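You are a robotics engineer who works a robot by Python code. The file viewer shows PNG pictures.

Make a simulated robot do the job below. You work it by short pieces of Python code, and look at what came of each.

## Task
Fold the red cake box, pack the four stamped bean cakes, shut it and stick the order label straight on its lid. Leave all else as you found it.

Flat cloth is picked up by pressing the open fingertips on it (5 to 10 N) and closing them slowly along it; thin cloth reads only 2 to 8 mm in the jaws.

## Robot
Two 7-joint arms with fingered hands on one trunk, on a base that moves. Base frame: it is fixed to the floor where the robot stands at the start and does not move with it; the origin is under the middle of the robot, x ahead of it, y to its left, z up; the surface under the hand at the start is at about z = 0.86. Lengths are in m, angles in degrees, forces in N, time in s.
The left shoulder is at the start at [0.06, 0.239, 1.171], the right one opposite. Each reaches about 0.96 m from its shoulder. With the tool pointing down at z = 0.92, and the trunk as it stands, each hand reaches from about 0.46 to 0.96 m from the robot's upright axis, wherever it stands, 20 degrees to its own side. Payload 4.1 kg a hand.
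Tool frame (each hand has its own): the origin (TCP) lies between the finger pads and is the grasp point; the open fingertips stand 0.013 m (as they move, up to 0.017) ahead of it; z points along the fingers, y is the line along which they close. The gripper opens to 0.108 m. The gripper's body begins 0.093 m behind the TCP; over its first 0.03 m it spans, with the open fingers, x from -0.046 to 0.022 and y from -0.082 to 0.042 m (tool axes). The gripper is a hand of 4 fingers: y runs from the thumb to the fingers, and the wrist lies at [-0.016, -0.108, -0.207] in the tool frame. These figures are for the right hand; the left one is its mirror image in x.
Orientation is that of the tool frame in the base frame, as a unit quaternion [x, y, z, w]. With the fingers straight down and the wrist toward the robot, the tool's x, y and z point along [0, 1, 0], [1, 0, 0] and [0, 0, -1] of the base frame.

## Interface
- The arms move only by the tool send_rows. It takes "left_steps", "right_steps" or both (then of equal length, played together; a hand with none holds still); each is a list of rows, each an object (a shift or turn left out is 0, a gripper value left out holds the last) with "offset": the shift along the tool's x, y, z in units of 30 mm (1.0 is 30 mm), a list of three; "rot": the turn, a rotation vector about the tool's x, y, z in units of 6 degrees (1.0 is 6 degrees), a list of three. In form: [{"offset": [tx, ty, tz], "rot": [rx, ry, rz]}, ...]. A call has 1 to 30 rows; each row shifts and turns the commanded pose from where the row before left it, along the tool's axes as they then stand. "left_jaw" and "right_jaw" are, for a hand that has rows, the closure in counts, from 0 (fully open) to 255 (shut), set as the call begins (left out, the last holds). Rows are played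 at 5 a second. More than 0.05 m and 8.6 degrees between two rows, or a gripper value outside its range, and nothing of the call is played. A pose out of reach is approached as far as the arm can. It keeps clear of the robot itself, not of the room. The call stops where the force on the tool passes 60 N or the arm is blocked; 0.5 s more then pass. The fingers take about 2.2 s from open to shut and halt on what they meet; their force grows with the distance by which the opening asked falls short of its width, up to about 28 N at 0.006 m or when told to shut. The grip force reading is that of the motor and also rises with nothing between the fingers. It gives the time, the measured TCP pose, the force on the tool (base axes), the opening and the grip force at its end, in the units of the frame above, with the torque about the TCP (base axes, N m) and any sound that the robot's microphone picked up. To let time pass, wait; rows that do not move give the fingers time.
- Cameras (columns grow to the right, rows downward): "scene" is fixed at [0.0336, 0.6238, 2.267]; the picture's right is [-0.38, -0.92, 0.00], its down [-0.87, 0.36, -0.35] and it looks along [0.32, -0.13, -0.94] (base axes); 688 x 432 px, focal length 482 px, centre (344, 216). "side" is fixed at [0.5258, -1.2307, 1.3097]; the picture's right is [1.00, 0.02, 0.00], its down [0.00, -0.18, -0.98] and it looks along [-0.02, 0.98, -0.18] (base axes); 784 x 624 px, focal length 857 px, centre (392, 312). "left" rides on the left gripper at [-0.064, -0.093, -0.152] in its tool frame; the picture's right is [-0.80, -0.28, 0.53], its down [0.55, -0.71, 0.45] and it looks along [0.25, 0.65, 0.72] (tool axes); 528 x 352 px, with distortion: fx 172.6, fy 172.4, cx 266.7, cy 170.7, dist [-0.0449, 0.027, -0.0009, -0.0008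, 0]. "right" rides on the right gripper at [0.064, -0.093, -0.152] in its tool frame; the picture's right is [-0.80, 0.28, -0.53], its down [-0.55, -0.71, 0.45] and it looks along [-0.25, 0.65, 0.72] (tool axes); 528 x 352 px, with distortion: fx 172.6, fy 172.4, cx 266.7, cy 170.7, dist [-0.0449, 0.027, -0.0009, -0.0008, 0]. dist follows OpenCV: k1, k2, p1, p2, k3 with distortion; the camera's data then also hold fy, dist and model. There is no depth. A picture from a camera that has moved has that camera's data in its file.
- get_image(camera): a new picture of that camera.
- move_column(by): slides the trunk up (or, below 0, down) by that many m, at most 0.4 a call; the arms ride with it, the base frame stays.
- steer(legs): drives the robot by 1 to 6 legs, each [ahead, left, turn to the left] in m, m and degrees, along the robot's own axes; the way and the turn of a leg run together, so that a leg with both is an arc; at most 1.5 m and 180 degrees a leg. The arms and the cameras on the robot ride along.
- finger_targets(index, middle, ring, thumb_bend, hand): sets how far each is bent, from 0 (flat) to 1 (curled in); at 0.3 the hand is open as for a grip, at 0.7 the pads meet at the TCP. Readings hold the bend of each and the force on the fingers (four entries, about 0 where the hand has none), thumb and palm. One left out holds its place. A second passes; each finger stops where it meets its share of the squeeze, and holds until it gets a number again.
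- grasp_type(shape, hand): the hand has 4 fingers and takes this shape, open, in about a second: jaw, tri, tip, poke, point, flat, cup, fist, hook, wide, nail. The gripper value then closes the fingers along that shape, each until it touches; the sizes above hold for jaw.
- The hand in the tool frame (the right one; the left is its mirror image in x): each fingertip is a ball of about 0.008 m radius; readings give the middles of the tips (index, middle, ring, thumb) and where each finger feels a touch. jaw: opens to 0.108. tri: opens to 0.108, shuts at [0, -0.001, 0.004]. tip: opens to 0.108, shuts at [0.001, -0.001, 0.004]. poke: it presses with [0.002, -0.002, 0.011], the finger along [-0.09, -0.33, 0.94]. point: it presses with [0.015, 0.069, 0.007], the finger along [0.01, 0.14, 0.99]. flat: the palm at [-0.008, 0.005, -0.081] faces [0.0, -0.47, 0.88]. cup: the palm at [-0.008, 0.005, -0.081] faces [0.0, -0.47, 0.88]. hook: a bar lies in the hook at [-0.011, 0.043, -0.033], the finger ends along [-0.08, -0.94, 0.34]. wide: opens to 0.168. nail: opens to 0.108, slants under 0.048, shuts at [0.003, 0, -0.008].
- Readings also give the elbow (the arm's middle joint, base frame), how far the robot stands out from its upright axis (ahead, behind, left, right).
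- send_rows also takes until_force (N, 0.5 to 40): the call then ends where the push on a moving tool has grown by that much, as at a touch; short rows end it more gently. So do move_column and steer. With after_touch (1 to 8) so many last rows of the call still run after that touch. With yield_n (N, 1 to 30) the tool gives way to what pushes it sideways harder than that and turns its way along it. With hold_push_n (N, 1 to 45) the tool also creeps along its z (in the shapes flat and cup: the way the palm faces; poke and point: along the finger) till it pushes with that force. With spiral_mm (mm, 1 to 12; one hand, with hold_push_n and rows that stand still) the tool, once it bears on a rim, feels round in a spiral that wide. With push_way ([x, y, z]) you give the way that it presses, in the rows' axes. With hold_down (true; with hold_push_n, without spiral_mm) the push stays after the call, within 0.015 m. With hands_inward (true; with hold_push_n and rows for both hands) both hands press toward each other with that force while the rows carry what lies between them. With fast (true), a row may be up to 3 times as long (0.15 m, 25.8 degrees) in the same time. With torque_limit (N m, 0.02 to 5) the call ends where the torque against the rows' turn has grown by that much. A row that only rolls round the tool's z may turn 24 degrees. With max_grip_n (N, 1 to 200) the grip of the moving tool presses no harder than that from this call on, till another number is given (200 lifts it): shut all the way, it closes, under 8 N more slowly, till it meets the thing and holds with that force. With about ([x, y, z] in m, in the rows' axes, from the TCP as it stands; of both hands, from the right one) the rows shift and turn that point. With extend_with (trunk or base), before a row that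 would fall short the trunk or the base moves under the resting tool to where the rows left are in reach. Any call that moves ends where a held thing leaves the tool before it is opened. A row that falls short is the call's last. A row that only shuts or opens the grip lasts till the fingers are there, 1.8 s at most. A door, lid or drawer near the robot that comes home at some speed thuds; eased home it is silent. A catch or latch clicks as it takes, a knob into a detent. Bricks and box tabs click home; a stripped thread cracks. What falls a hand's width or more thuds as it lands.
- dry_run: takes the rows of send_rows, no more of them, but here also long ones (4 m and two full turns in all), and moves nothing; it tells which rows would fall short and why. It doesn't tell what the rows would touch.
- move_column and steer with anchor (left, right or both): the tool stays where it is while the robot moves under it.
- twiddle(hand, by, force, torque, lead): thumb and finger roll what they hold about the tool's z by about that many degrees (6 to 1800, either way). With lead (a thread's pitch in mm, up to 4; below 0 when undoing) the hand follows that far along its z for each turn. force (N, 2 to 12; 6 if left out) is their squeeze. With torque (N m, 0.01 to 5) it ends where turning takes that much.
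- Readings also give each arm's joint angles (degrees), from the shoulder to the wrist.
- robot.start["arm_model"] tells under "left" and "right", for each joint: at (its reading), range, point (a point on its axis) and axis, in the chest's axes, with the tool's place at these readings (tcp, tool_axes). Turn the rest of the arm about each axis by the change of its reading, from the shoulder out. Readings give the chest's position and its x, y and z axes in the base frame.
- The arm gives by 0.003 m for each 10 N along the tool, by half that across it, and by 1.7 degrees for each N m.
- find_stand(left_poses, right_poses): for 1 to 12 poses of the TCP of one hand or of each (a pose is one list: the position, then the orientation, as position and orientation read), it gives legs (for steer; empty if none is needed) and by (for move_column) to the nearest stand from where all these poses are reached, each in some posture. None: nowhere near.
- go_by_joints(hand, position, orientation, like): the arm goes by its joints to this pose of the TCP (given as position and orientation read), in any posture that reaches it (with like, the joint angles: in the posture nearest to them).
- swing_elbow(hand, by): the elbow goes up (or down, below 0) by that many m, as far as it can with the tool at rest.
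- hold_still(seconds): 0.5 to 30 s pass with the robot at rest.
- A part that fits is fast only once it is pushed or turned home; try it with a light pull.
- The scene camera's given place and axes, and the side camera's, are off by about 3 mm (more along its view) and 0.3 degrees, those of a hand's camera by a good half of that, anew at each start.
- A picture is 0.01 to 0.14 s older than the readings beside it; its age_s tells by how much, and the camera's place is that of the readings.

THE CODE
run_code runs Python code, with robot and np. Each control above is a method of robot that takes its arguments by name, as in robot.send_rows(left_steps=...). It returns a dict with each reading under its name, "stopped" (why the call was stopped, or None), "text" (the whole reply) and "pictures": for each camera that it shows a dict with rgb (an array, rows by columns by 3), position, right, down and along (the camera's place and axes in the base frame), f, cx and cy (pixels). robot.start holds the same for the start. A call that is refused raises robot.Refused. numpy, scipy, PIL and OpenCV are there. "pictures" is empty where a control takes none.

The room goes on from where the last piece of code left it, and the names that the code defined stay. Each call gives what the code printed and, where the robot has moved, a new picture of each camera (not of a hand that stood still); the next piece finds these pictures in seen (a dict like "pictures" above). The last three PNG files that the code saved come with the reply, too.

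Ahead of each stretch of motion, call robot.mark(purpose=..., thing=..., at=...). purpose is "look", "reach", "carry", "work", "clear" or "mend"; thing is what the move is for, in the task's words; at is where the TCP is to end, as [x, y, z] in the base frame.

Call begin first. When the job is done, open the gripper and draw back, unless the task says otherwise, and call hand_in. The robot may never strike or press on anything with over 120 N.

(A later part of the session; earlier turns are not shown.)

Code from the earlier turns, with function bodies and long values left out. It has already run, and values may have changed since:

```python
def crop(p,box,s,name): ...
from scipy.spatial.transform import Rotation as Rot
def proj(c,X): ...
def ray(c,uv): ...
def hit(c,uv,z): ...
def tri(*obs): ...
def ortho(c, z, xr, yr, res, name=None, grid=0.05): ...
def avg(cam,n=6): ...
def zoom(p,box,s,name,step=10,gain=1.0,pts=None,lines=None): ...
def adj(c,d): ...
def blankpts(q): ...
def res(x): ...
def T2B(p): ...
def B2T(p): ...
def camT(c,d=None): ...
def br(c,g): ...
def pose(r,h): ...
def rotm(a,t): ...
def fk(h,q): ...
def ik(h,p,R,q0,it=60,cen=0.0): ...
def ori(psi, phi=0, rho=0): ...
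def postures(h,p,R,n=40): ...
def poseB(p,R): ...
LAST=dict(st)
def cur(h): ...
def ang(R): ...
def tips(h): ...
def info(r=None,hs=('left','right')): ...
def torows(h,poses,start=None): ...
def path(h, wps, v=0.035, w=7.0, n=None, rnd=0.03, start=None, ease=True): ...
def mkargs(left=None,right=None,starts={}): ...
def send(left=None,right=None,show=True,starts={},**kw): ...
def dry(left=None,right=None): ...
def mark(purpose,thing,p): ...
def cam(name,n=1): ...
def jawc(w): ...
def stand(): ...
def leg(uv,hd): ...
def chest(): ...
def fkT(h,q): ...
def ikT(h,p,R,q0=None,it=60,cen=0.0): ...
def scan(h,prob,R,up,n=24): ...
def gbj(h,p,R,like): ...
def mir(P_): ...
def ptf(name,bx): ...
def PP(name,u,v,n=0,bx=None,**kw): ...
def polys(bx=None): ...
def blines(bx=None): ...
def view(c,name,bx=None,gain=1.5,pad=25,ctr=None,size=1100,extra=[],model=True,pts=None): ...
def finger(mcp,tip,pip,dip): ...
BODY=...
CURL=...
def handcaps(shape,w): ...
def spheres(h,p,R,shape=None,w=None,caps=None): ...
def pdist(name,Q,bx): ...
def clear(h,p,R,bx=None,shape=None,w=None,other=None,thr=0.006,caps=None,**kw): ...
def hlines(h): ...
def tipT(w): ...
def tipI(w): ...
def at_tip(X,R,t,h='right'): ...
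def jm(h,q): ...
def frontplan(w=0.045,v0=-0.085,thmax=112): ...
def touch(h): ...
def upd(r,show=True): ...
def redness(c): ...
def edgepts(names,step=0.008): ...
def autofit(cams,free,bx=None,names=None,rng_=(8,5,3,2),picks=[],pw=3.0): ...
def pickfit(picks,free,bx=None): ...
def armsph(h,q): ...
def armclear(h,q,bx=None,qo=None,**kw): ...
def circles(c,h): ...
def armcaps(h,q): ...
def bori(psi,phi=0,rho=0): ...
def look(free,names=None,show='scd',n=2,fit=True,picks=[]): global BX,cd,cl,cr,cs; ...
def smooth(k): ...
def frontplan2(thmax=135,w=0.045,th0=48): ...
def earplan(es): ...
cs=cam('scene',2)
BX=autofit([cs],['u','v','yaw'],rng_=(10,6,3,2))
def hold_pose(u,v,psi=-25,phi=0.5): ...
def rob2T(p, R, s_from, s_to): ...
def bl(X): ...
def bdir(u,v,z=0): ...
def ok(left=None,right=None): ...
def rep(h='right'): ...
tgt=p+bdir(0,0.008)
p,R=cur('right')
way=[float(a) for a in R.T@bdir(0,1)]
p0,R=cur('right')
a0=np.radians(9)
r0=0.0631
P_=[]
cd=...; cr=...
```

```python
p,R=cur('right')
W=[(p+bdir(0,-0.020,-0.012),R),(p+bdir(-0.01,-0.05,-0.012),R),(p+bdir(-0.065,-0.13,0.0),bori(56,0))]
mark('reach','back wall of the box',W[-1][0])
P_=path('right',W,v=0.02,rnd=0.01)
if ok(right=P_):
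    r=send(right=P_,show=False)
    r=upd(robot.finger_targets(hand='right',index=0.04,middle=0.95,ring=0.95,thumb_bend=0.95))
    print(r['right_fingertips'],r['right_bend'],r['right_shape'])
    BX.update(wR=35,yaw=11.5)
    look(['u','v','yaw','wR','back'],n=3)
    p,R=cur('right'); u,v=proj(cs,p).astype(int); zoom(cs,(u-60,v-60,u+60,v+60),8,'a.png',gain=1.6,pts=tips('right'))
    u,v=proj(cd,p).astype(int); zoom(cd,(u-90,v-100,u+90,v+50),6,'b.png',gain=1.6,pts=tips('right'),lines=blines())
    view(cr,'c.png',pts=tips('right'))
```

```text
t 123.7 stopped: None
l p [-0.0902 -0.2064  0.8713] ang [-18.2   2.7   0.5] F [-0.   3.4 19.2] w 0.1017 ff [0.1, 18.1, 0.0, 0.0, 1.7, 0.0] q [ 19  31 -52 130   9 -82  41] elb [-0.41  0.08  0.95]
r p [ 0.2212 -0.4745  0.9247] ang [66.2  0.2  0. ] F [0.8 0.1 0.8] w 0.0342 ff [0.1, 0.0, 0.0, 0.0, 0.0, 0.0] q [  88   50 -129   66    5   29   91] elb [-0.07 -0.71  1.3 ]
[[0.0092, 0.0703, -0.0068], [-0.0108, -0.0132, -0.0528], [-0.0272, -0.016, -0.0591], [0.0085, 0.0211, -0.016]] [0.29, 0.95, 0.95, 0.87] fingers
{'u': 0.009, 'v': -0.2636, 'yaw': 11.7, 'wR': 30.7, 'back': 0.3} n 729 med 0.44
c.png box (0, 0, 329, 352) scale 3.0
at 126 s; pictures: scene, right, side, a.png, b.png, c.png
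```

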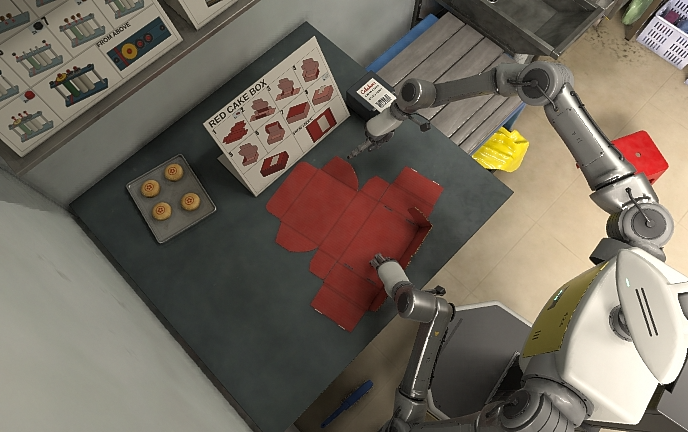

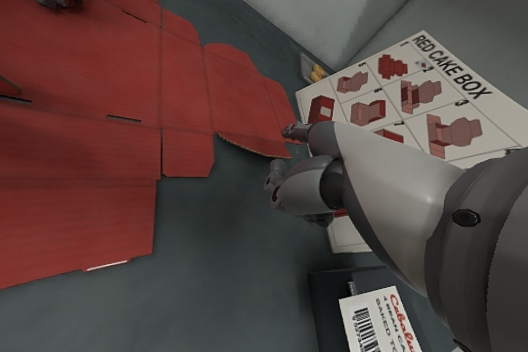

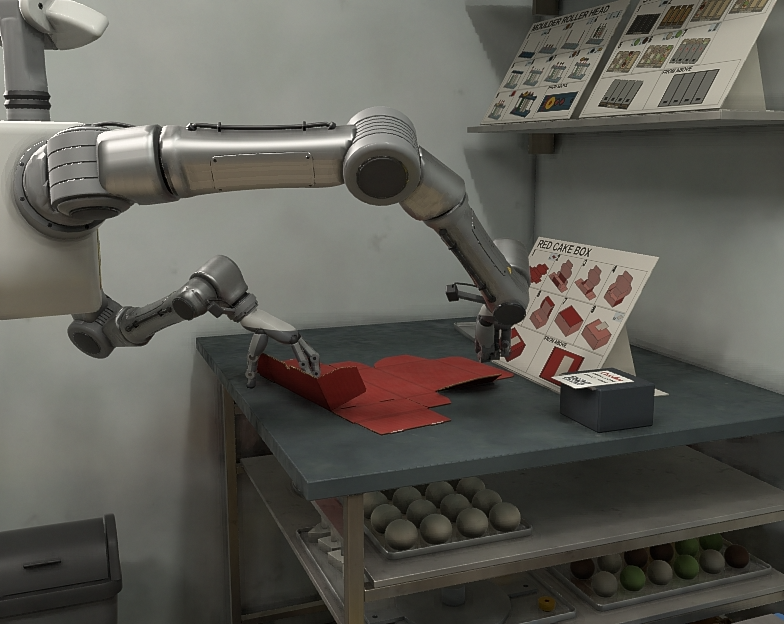

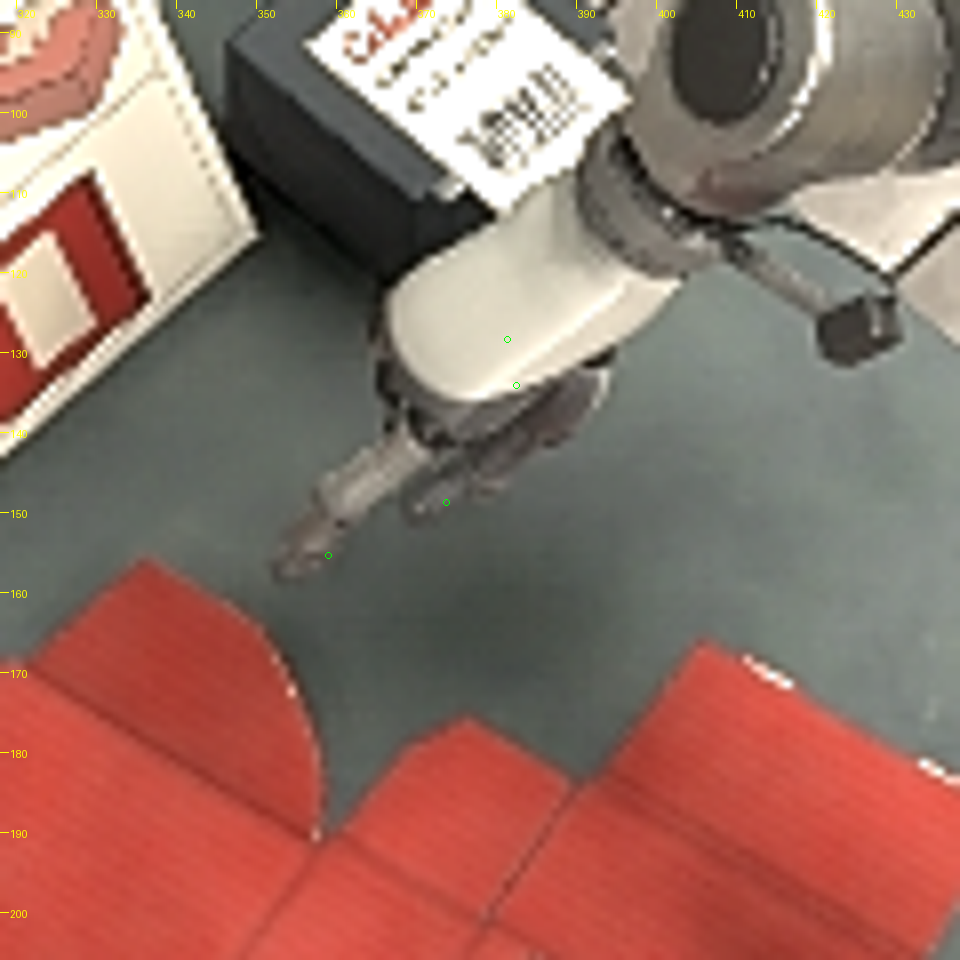

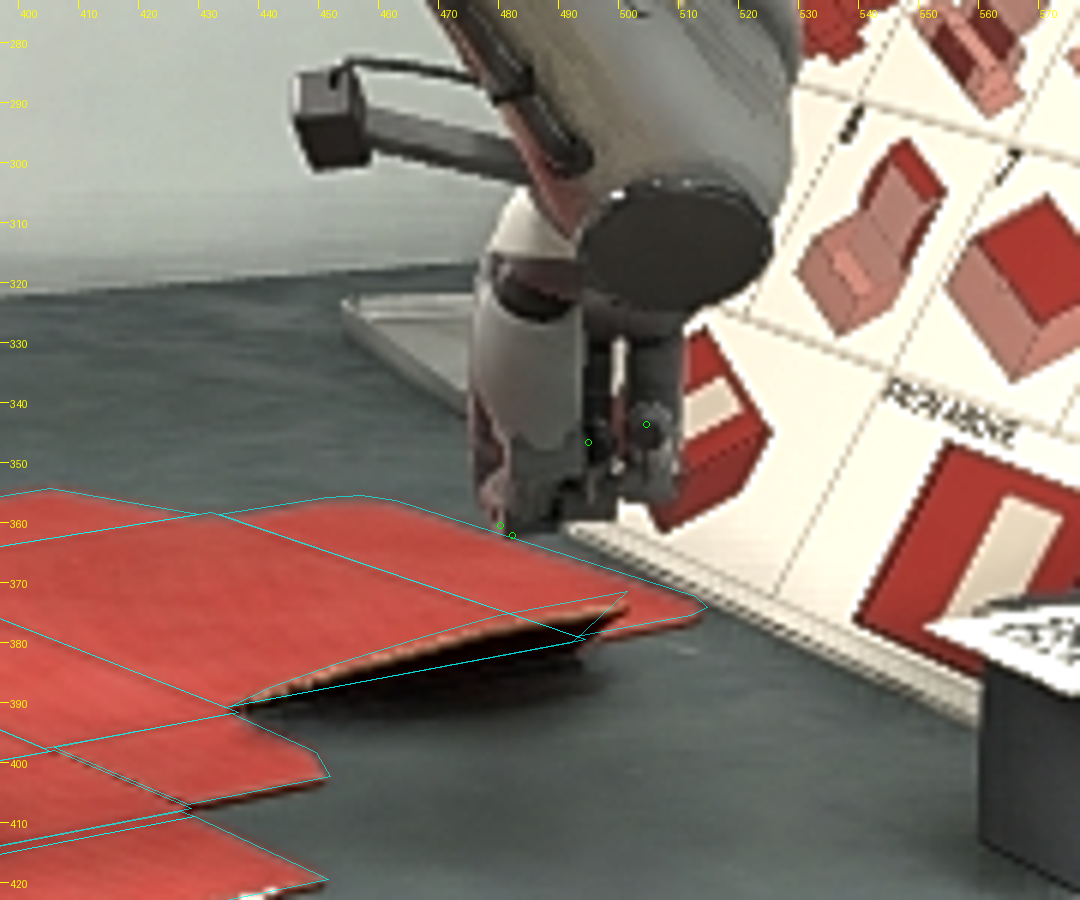

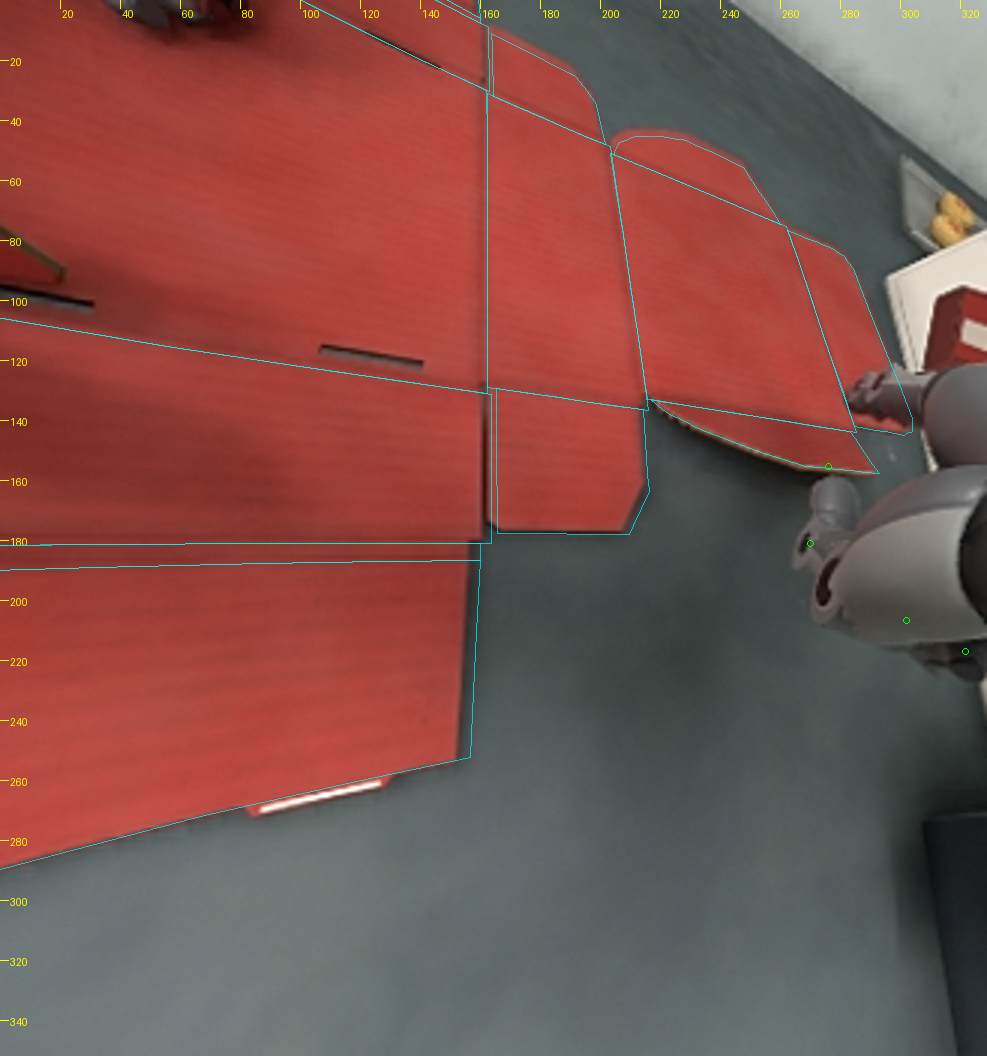

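```python
def refresh():
    r=robot.get_image(camera='side'); upd(r,False); return r
r=refresh(); print([k for k in r.keys()]); print(LAST['right_fingertips'],LAST['right_bend'])
info()
BX=pickfit([(cd,'wR',(0.271,-0.172),(501.7,374.3))],['wR'])
```

```text
['stopped', 'text', 'taken', 'pictures']
[[0.0092, 0.0703, -0.0068], [-0.0108, -0.0132, -0.0528], [-0.0272, -0.016, -0.0591], [0.0085, 0.0211, -0.016]] [0.29, 0.95, 0.95, 0.87]
l p [-0.0902 -0.2064  0.8713] ang [-18.2   2.7   0.5] F [-0.   3.4 19.2] w 0.1017 ff [0.1, 18.1, 0.0, 0.0, 1.7, 0.0] q [ 19  31 -52 130   9 -82  41] elb [-0.41  0.08  0.95]
r p [ 0.2212 -0.4745  0.9247] ang [66.2  0.2  0. ] F [0.8 0.1 0.8] w 0.0342 ff [0.1, 0.0, 0.0, 0.0, 0.0, 0.0] q [  88   50 -129   66    5   29   91] elb [-0.07 -0.71  1.3 ]
{'wR': 26.2} [ 0.7 -0.2]
at 128 s; pictures: none, as the robot has not moved
```

```python
def refresh(show=False):
    return upd(robot.hold_still(seconds=0.5),show)
r=refresh(True); print(LAST['right_fingertips'],LAST['right_bend'])
cs,cr,cl=cam('scene',3),cam('right',2),cam('left',2)
p,R=cur('right'); u,v=proj(cl,p).astype(int); zoom(cl,(max(0,u-50),max(0,v-50),u+50,v+50),9,'a.png',gain=1.6,pts=tips('right'))
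```

```text
t 130.8 stopped: None
l p [-0.0902 -0.2064  0.8713] ang [-18.2   2.7   0.5] F [ 0.4  3.1 20.2] w 0.1017 ff [0.0, 17.1, 0.0, 0.0, 2.8, 0.1] q [ 19  31 -52 131   9 -82  41] elb [-0.41  0.08  0.95]
r p [ 0.2213 -0.4746  0.9246] ang [66.2  0.2  0. ] F [ 0.1  0.6 -0.4] w 0.0526 ff [0.0, 0.0, 0.0, 0.0, 0.0, 0.1] q [  88   50 -129   66    5   29   91] elb [-0.07 -0.71  1.3 ]
[[0.0117, 0.1003, -0.0216], [-0.011, -0.0116, -0.0518], [-0.0272, -0.016, -0.0591], [0.0098, 0.0329, -0.0266]] [0.03, 0.95, 0.95, 0.98]
at 132 s; pictures: scene, side, a.png
```

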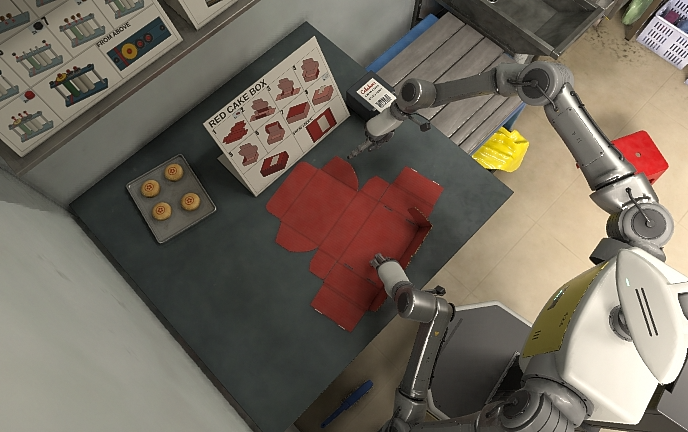

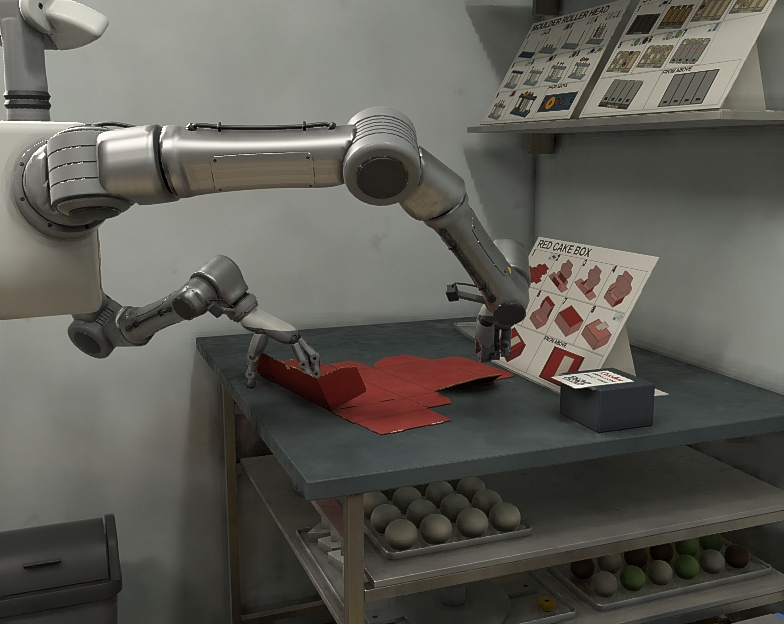

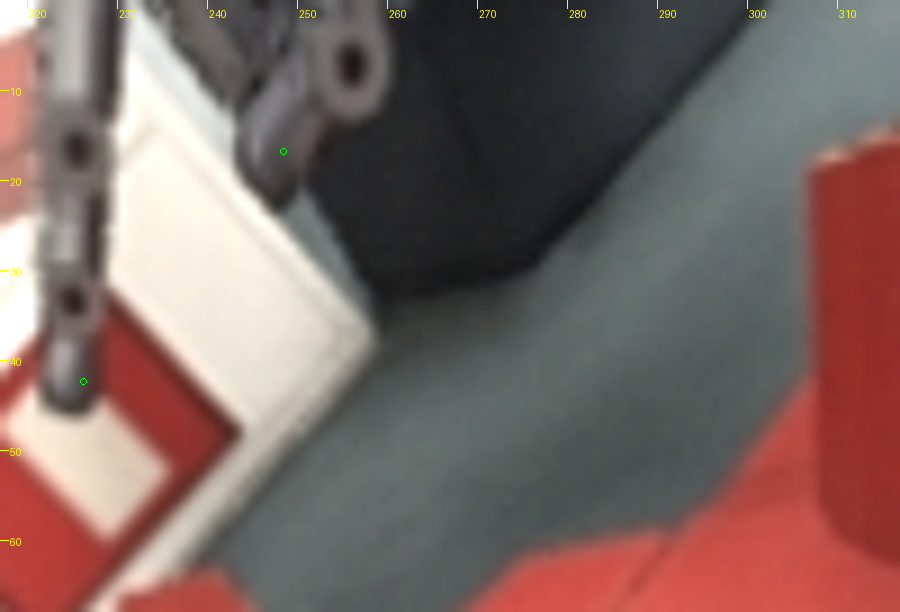

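```python
TIPP=np.array([0.0117,0.1003,-0.0216])
POINT=finger((0.013,0.030,-0.088),TIPP,(0.012,0.067,-0.053),(0.012,0.088,-0.033))+CURL+[((-0.005,-0.028,-0.10),(0.004,-0.012,-0.052),0.014),((0.004,-0.012,-0.052),(0.008,0.012,-0.027),0.010),((0.008,0.012,-0.027),(0.0098,0.033,-0.0266),0.008)]+BODY
_hc=handcaps
CUSTOM={}
def handcaps(shape,w):
    if shape=='fingers': return CUSTOM['caps']
    return _hc(shape,w)
CUSTOM['caps']=POINT
def fori(al,sg,ga,h='right'):
    # orientation from the stretched finger's heading, slope and roll (blank frame)
    al=np.radians(al+BX['yaw']); sg=np.radians(sg); ga=np.radians(ga)
    d=np.array([np.cos(al)*np.cos(sg),np.sin(al)*np.cos(sg),-np.sin(sg)]); x0=np.array([-np.sin(al),np.cos(al),0]); n0=np.cross(x0,d)
    x=np.cos(ga)*x0+np.sin(ga)*n0; n=np.cross(x,d)
    return np.c_[x,d,n]@np.array([[1,0,0],[0,0.727,0.687],[0,-0.687,0.727]])/np.array([1,1.00025,1.00025])
def orth(R): return Rot.from_matrix(R).as_matrix()
def check(h,seq,q=None,thr=0.008,**kw0):
    q=LAST[h+'_joint angles'] if q is None else q
    for lab,(p,R),kw in seq:
        q,e,pts=ikT(h,p,R,q,it=40)
        print(lab,clear(h,p,R,thr=thr,**kw0,**kw),'||',jm(h,q),'ERR %.3f'%e if e>0.001 else '',q.round(0).astype(int),armclear(h,q,**kw))
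    return q
S1=[]
R_=orth(fori(60,22,66)); X=PP('base',0.190,-0.185,0.0085); S1.append(('pre',at_tip(X,R_,TIPP),{}))
for th,al,sg,ga in [(0,62,22,66),(10,65,21,66),(25,70,20,62),(40,76,20,55),(55,82,20,48),(72,88,22,40)]:
    R_=orth(fori(al,sg,ga)); kw=dict(back=th,lid=th*0.15,wR=27+th*0.08)
    X=PP('wR',0.198,-0.108-0.040,-0.0095,**kw); S1.append((th,at_tip(X,R_,TIPP),kw))
q=check('right',S1)
S2_=[]
for th,al,sg,ga in [(22,95,20,55),(40,97,20,50),(65,97,22,40),(90,95,26,30),(115,92,30,25),(138,90,32,20)]:
    R_=orth(fori(al,sg,ga)); kw=dict(back=th,lid=min(3,128-th),wR=27)
    X=PP('back',0.158,-0.092,-0.0098,**kw); S2_.append((th,at_tip(X,R_,TIPP),kw))
q=check('right',S2_,q)
```

```text
pre i3-table 2, | other i3-m2 303 || j4:48  [ 50  45 -73  50 -10  35   4] arm: table 28 box 121(iR) other 356 wall 872
0 i2-wR 1, i3-wR 0, i3-table 3, | other i3-m2 283 || j4:46  [ 52  42 -75  48 -10  35   5] arm: table 29 box 93(iR) other 356 wall 872
10 i2-wR 1, i3-wR 0, | other i3-m2 279 || j4:46  [ 54  43 -75  48 -10  39   5] arm: table 47 box 110(iR) other 356 wall 872
25 i2-wR 1, i3-wR 0, | other i3-m1 269 || j4:46  [ 57  45 -78  48 -10  45   9] arm: table 73 box 135(iR) other 355 wall 871
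40 i2-wR 2, i3-wR 0, | other i3-m1 255 || j4:46  [ 60  46 -81  48 -10  51  16] arm: table 97 box 160(iR) other 355 wall 871
55 i2-wR 4, i3-wR 0, | other i3-m1 240 || j4:48  [ 62  48 -84  50 -10  57  22] arm: table 114 box 177(iR) other 355 wall 871
72 i2-wR 7, i3-wR 0, | other i3-m1 222 || j4:53  [ 64  52 -88  55 -12  60  30] arm: table 131 box 191(iR) other 355 wall 870
22 i2-back 1, i3-back 2, i2-lid -4, i3-lid -3, i2-eBR 5, i3-eBR 7, i1-wR -1, i2-wR -4, i3-wR -3, m1-wR -1, palm-wR -6, r1-wR -10, | other i3-m2 214 || j3:0 ERR 0.032 [  68   22 -147   16   51   79   -2] arm: table 50 box 93(iR) other 290 wall 857
40 i2-back 4, i3-back 3, i2-lid -3, i3-lid -2, i2-eBR 8, i1-wR 3, i2-wR -3, i3-wR -2, palm-wR -1, r1-wR 5, | other i3-m1 206 || j3:0 ERR 0.025 [  70   22 -147   16   48   82    3] arm: table 68 box 111(iR) other 295 wall 857
65 i2-back 6, i3-back 3, i2-lid -1, i3-lid 0, i2-wR -1, i3-wR 0, | other i3-m1 187 || j3:2  [  68   22 -145    8   43   86   18] arm: table 87 box 134(iR) other 289 wall 860
90 i2-back 8, i3-back 3, i2-lid 1, i3-lid 1, i2-wR 1, i3-wR 2, | other i3-m1 167 || j4:38  [ 55  35 -52  40 -55  75  50] arm: table 108 box 146(iR) other 347 wall 863
115 i3-back 3, i2-lid 4, i3-lid 1, i2-wR 4, i3-wR 5, | other i3-m1 147 || j6:48  [ 50  43 -53  59 -59  67  65] arm: table 122 box 150(iR) other 356 wall 867
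138 i3-back 3, i2-lid 3, i3-lid -1, t2-eBR 8, t3-eBR 7, i2-wR 3, i3-wR 4, | other i3-m1 135 || j6:53  [ 46  47 -54  68 -62  62  75] arm: table 114 box 142(iR) other 347 wall 872
at 132 s; pictures: none, as the robot has not moved
```

```python
pre=S1[0][1]; ent=S1[1][1]
P_=path('right',[(pre[0]+bdir(0,-0.02,0.03),pre[1]),(pre[0]+[0,0,0.001],pre[1])],v=0.02,w=7,rnd=0.015)
q=check('right',[(i,a,{}) for i,a in enumerate(P_)][::2],thr=0.012)
mark('reach','back wall of the box',ent[0])
if ok(right=P_):
    r=send(right=P_+[P_[-1]]); rep()
    cr,cd=cam('right',2),cam('side',2)
    view(cr,'a.png',pts=tips('right')); zoom(cd,(360,300,560,430),6,'b.png',gain=1.8,pts=tips('right'))
```

```text
0 | other i3-m1 304 || j3:20  [  87   50 -127   66    4   28   88] arm: table 179 box 209(iR) other 353 wall 868
2 | other i3-m1 302 || j3:28  [  81   53 -119   68    1   23   74] arm: table 163 box 197(iR) other 353 wall 868
4 | other i3-m1 302 || j3:38  [  75   55 -109   68   -2   21   59] arm: table 142 box 183(iR) other 354 wall 869
6 | other i3-m1 303 || j3:50  [ 67  55 -97  66  -5  22  43] arm: table 118 box 170(iR) other 355 wall 870
8 | other i3-m1 307 || j3:60  [ 59  54 -87  63  -6  25  26] arm: table 92 box 159(iR) other 355 wall 871
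10 | other i3-m1 315 || j4:54  [ 54  51 -78  56  -7  32  10] arm: table 66 box 153(iR) other 356 wall 872
12 i3-table 11, | other i3-m2 307 || j4:50  [ 51  47 -76  52  -7  34   3] arm: table 37 box 129(iR) other 356 wall 872
t 136.3 stopped: None
  > right joints allow a turn about the tool's z of: [120.0, -210.0]
l p [-0.0902 -0.2065  0.8713] ang [-18.4   2.8   0.4] F [ 0.6  3.4 19.8] w 0.1017 ff [0.1, 17.0, 0.0, 0.0, 3.2, 0.0] q [ 19  31 -52 130   9 -82  41] elb [-0.41  0.08  0.95]
r p [ 0.2894 -0.492   0.8725] ang [112.   -1.6 -57.7] F [ 0.1  0.4 -0.8] w 0.0526 ff [0.1, 0.0, 0.0, 0.0, 0.0, 0.0] q [ 50  47 -75  52  -7  34   3] elb [-0.13 -0.75  1.11]
r tips [[0.1884, -0.1854, 0.011], [0.1956, -0.2524, 0.0163]] touch []
a.png box (244, 0, 528, 208) scale 4.0
at 137 s; pictures: scene, right, side, a.png, b.png
```

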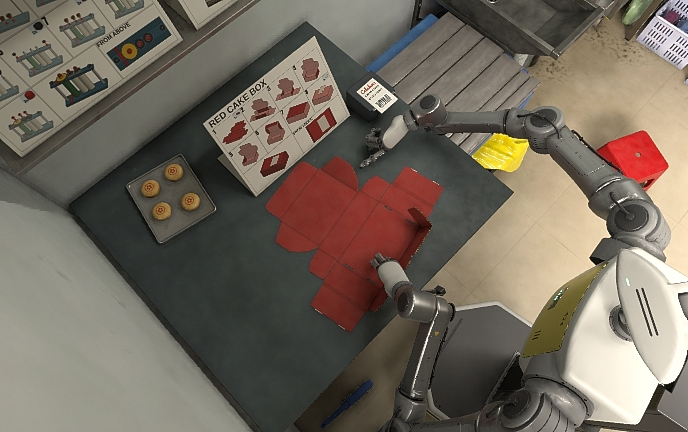

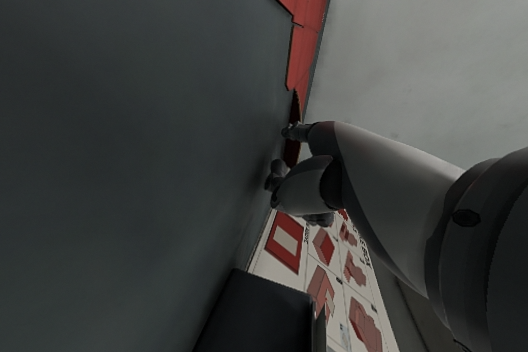

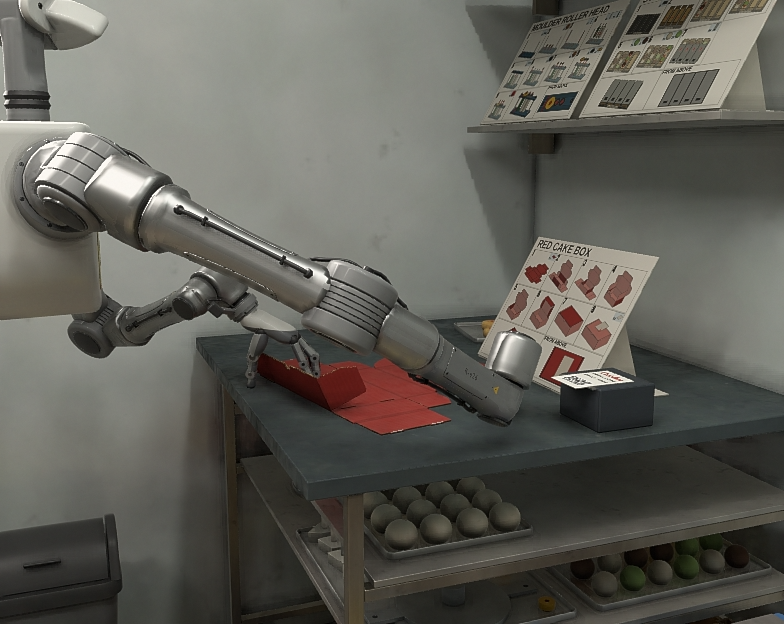

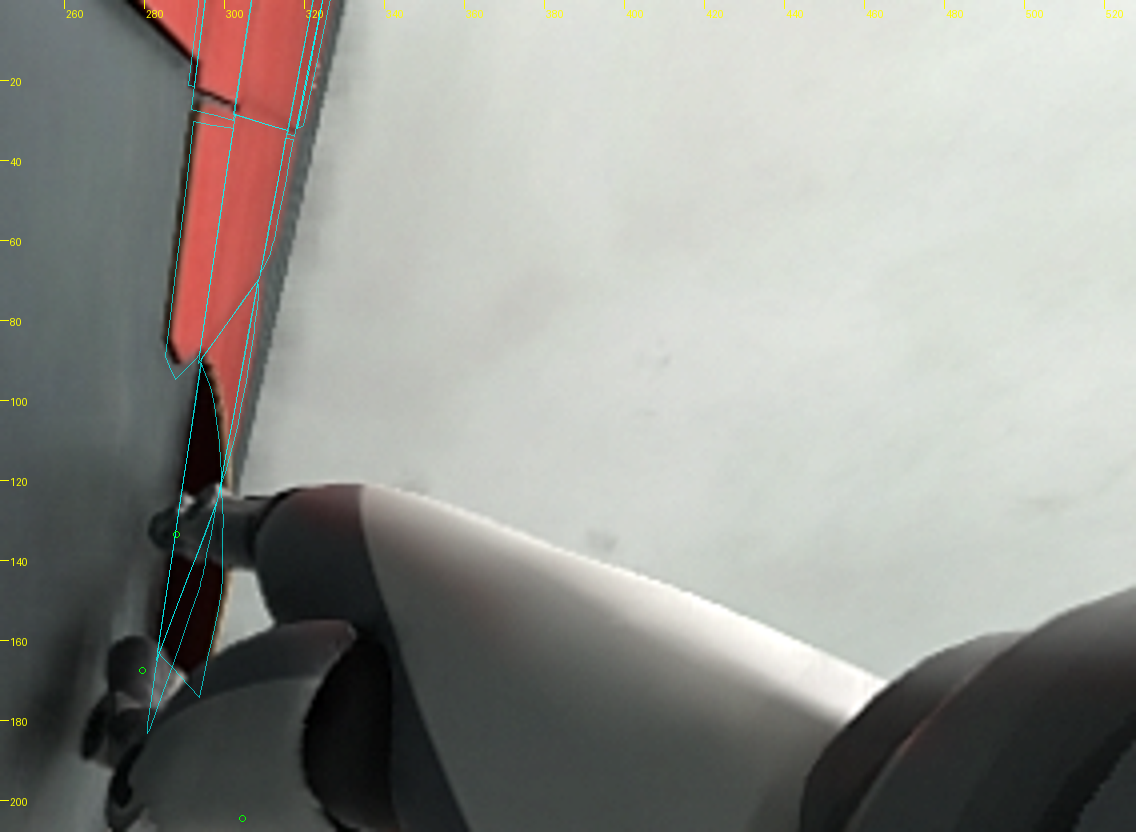

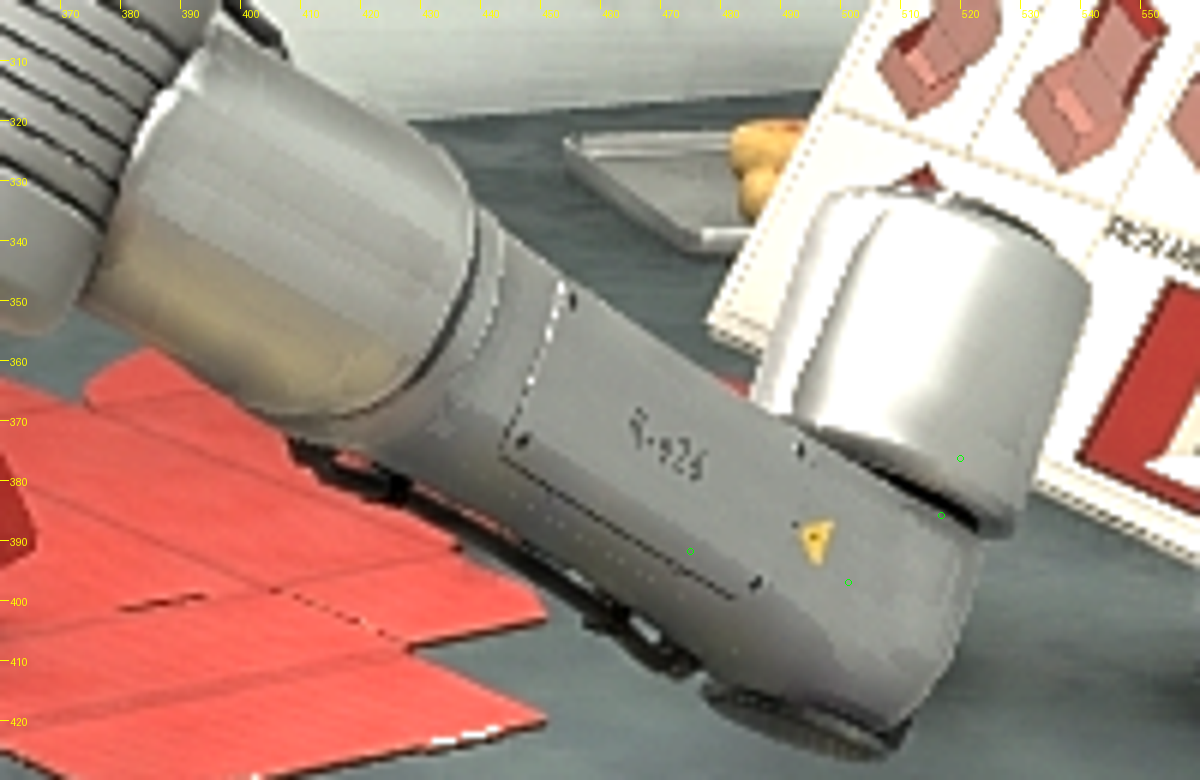

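```python
S1=[]
for th in [0,3,7,12,18,24,30,36,42,48,54,60,66,72]:
    al=np.interp(th,[0,10,25,40,55,72],[62,65,70,76,82,88]); sg=np.interp(th,[0,25,55,72],[22,20,20,22]); ga=np.interp(th,[0,10,40,72],[66,66,55,40])
    kw=dict(back=th,lid=th*0.15,wR=29+th*0.06)
    S1.append((th,at_tip(PP('wR',0.198,-0.108-0.037,-0.0095,**kw),orth(fori(al,sg,ga)),TIPP),kw))
print(bl(S1[0][1][0]+S1[0][1][1]@TIPP))
P_=path('right',[S1[0][1]],n=5)+[a for _,a,_ in S1[1:]]
mark('work','back wall of the box',P_[-1][0])
if ok(right=P_):
    r=send(right=P_,until_force=4); rep()
    BX.update(S1[-1][2])
    look(['u','v','yaw'],names=['iL','iR','sL','sR'])
    view(cs,'a.png'); view(cd,'b.png'); view(cr,'c.png')
```

```text
[ 0.198  -0.145   0.0096]
t 146.1 stopped: None
  > right joints allow a turn about the tool's z of: [320.0, -210.0]
l p [-0.0904 -0.2067  0.8714] ang [-18.6   2.8   0.4] F [ 0.1  3.  20.9] w 0.1014 ff [0.0, 17.1, 0.0, 0.0, 3.0, 0.0] q [ 19  32 -52 131   9 -82  41] elb [-0.41  0.08  0.95]
r p [ 0.205  -0.4497  0.9498] ang [117.   15.4 -36.5] F [-0.  -0.5  0.7] w 0.0523 ff [0.0, 0.1, 0.0, 0.0, 0.0, 0.0] q [ 65  52 -91  57  -9  58  28] elb [-0.1  -0.75  1.2 ]
r tips [[0.0938, -0.1442, 0.1194], [0.1203, -0.2058, 0.11]] touch []
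{'u': 0.0085, 'v': -0.2656, 'yaw': 11.6} n 214 med 0.44
a.png box (285, 131, 469, 357) scale 5.0
b.png box (222, 209, 476, 459) scale 4.5
c.png box (0, 0, 432, 183) scale 2.5
at 148 s; pictures: scene, right, side, a.png, b.png, c.png
```

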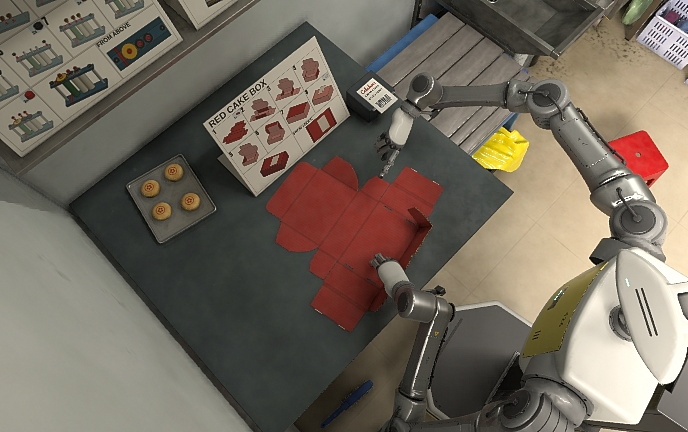

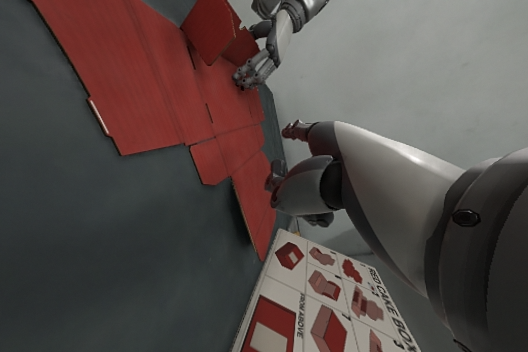

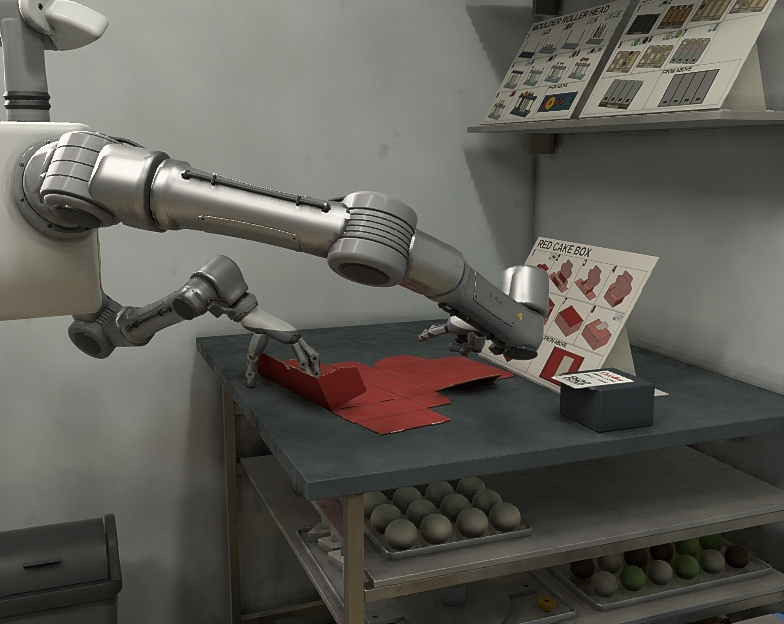

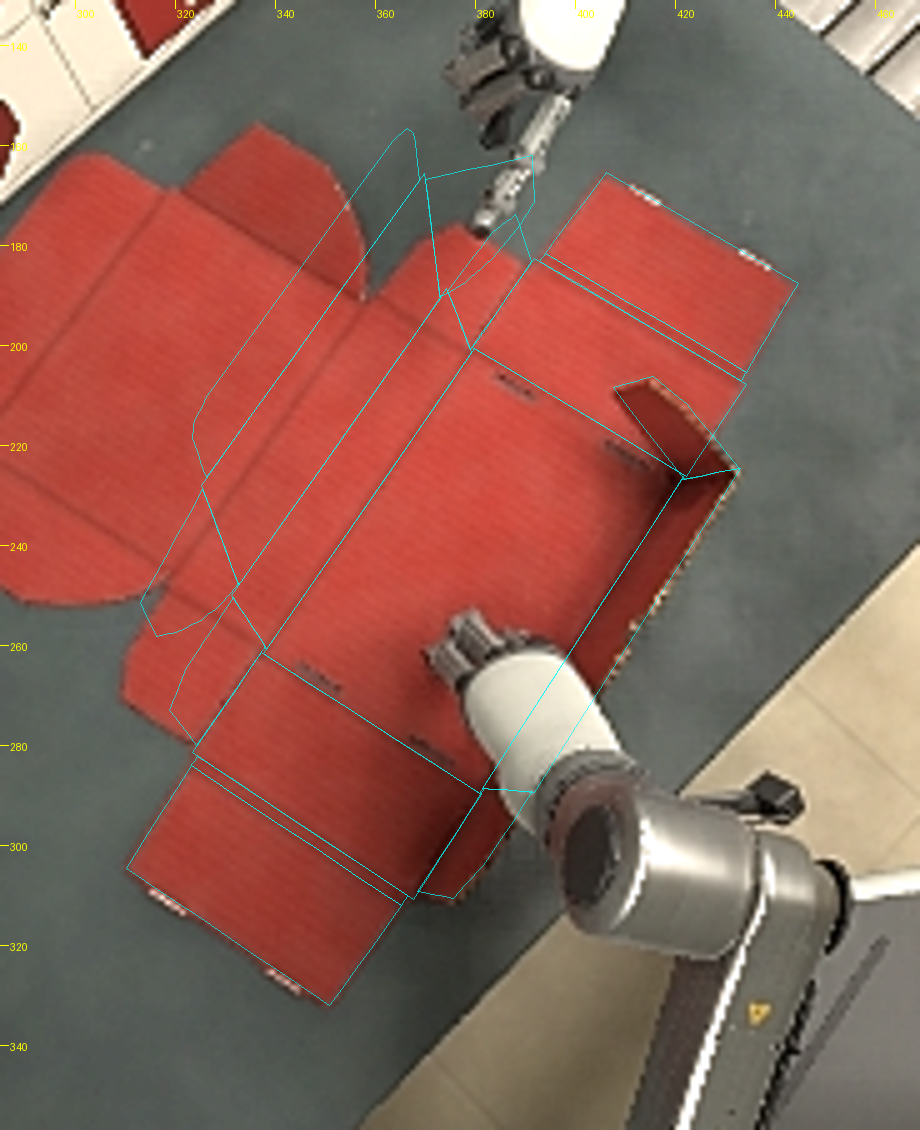

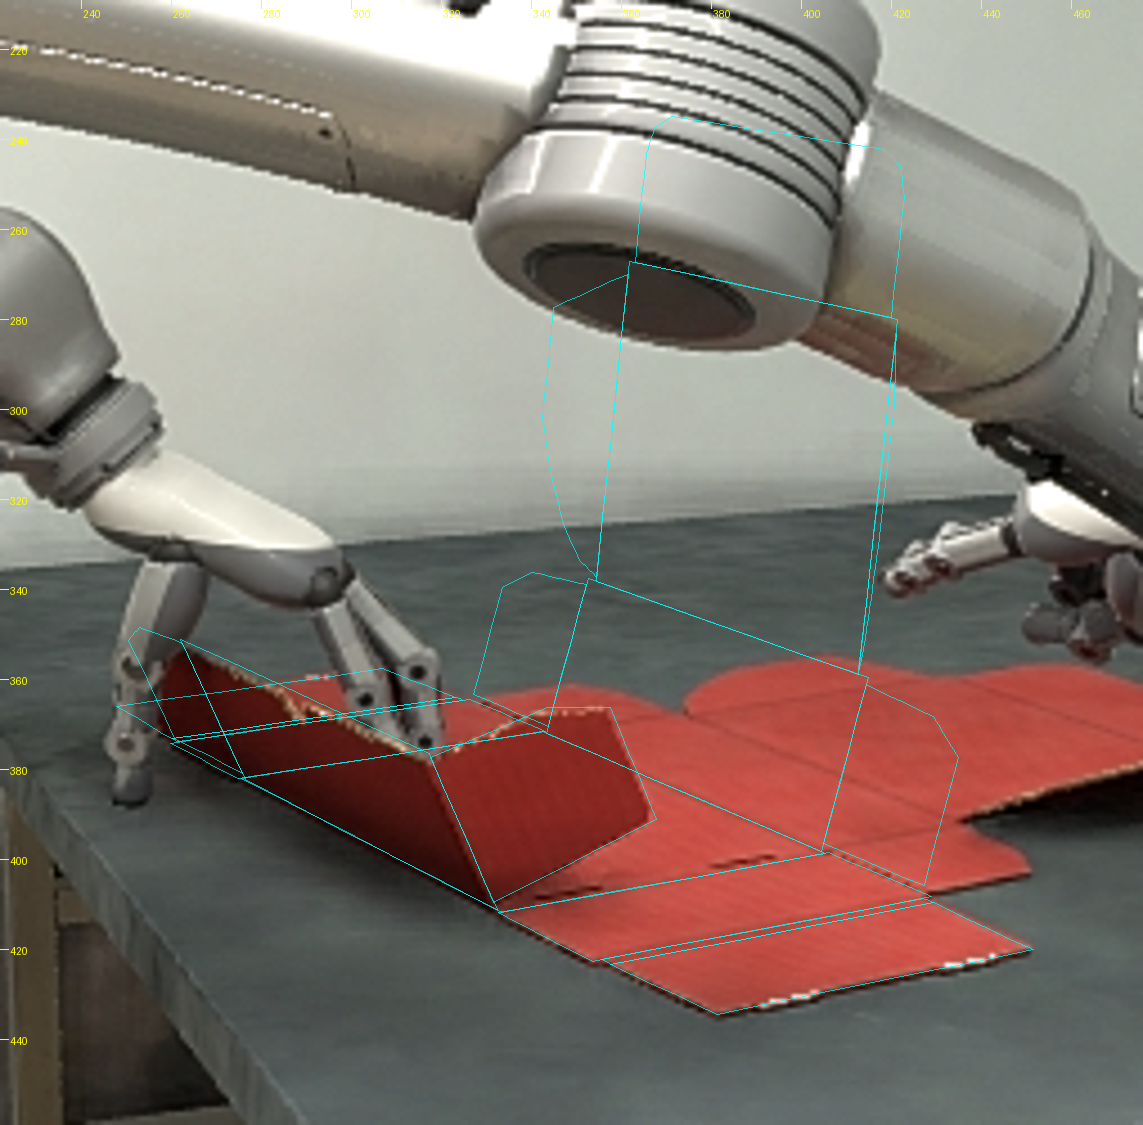

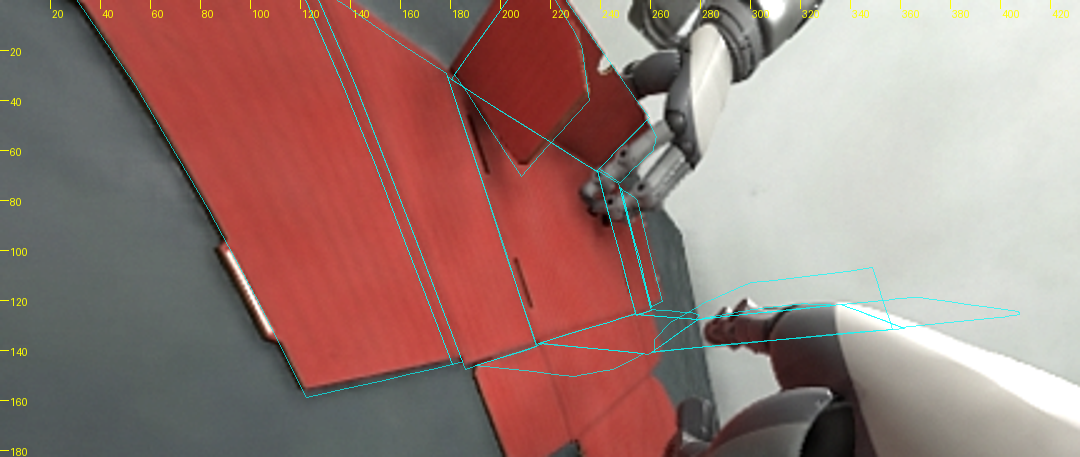

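```python
BX.update(back=0,lid=0,wR=28)
look(['u','v','yaw','wR'])
BX=pickfit([(cd,'wR',(0.271,-0.172),(501.0,374.0))],['wR'])
zoom(cd,(420,345,530,415),10,'b.png',gain=1.8,lines=blines())
E=[]
R_=orth(fori(52,21,66))
E.append(('pre',at_tip(PP('base',0.245,-0.19,0.0088),R_,TIPP),{}))
E.append(('in1',at_tip(PP('base',0.245,-0.145,0.0088),R_,TIPP),{}))
E.append(('in2',at_tip(PP('base',0.240,-0.096,0.0095),orth(fori(55,21,66)),TIPP),dict(back=7,wR=30)))
def backpose(th):
    al=np.interp(th,[7,12,22,35,55,75,100,138],[55,59,66,73,82,88,92,90]); sg=np.interp(th,[7,35,65,100,138],[21,19,21,27,32]); ga=np.interp(th,[7,35,65,100,138],[66,58,42,28,20])
    fu=np.interp(th,[7,12,22,35,55,90],[0.241,0.228,0.200,0.176,0.163,0.158]); n=np.interp(th,[7,35,75,100],[-0.014,-0.016,-0.012,-0.0098])
    kw=dict(back=th,lid=min(2,128-th),wR=30)
    return (th,at_tip(PP('back',fu,-0.092,n,**kw),orth(fori(al,sg,ga)),TIPP),kw)
q=check('right',E+[backpose(t) for t in (12,22,35,45,55,75,100,120,138)])
```

```text
{'u': 0.0084, 'v': -0.2639, 'yaw': 11.7, 'wR': 29.8} n 806 med 0.3
{'wR': 28.1} [ 1.  -0.3]
pre i3-table 2, | other i3-m2 346 || j4:41  [ 52  40 -74  43  -4  30   3] arm: table 24 box 103(iR) other 356 wall 871
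in1 i1-wR 4, i2-wR 0, i3-wR 0, i3-table 2, | other i2-m2 316 || j4:46  [ 52  39 -74  48  -5  24   4] arm: table 24 box 66(iR) other 356 wall 871
in2 i2-lid -6, i3-lid -5, i1-wR -7, i2-wR -6, i3-wR -5, m1-wR -11, m2-wR 5, palm-wR 2, r1-wR -8, r2-wR -7, i3-table 3, | other i1-m2 283 || j4:46  [ 54  36 -76  48  -6  23   5] arm: table 24 box 38(iR) other 326 wall 851
12 i2-lid -3, i3-lid 0, i1-wR -4, i2-wR -3, i3-wR 1, m1-wR -10, palm-wR 1, r1-wR -11, r2-wR 1, | other i2-m2 273 || j4:46  [ 55  37 -77  48  -6  27   5] arm: table 30 box 48(iR) other 335 wall 855
22 i2-lid -3, i3-lid 0, i1-wR -3, i2-wR -3, i3-wR 0, m1-wR -4, palm-wR 6, r1-wR -8, | other i3-m2 247 || j4:48  [ 56  40 -79  50  -6  34   7] arm: table 41 box 67(iR) other 352 wall 869
35 i2-lid -1, i3-lid 1, i1-wR -1, i2-wR -1, i3-wR 1, m1-wR 4, palm-wR -2, r1-wR -2, | other i3-m1 222 || j4:48  [ 57  41 -82  50  -6  42   9] arm: table 48 box 81(iR) other 355 wall 870
45 i2-lid -1, i3-lid 0, i1-wR 0, i2-wR -1, i3-wR 0, m1-wR 6, palm-wR -1, r1-wR 4, | other i3-m1 211 || j4:46  [ 60  41 -86  48  -5  47  15] arm: table 61 box 96(iR) other 355 wall 870
55 i2-back 7, i2-lid -1, i3-lid 0, i1-wR 3, i2-wR -1, i3-wR 0, | other i3-m1 199 || j4:45  [ 62  41 -89  47  -5  52  19] arm: table 70 box 108(iR) other 355 wall 870
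75 i2-back 8, i3-back 6, i2-lid 0, i3-lid 1, i1-wR 8, i2-wR 0, i3-wR 1, | other i3-m1 181 || j4:48  [ 65  43 -94  50  -7  56  29] arm: table 94 box 129(iR) other 355 wall 869
100 i3-back 3, i2-lid 2, i3-lid 1, i2-wR 2, i3-wR 3, | other i3-m1 158 || j3:48  [ 69  48 -99  59 -11  54  40] arm: table 115 box 143(iR) other 354 wall 869
120 i3-back 3, i2-lid 4, i3-lid 1, i2-wR 4, i3-wR 5, | other i3-m1 144 || j3:46  [  69   53 -101   70  -14   47   47] arm: table 119 box 146(iR) other 354 wall 869
138 i3-back 3, i2-lid 3, i3-lid -1, t2-eBR 8, t3-eBR 7, i2-wR 3, i3-wR 4, | other i3-m1 134 || j3:44  [  70   56 -103   76  -16   42   52] arm: table 116 box 142(iR) other 349 wall 869
at 151 s; pictures: b.png
```

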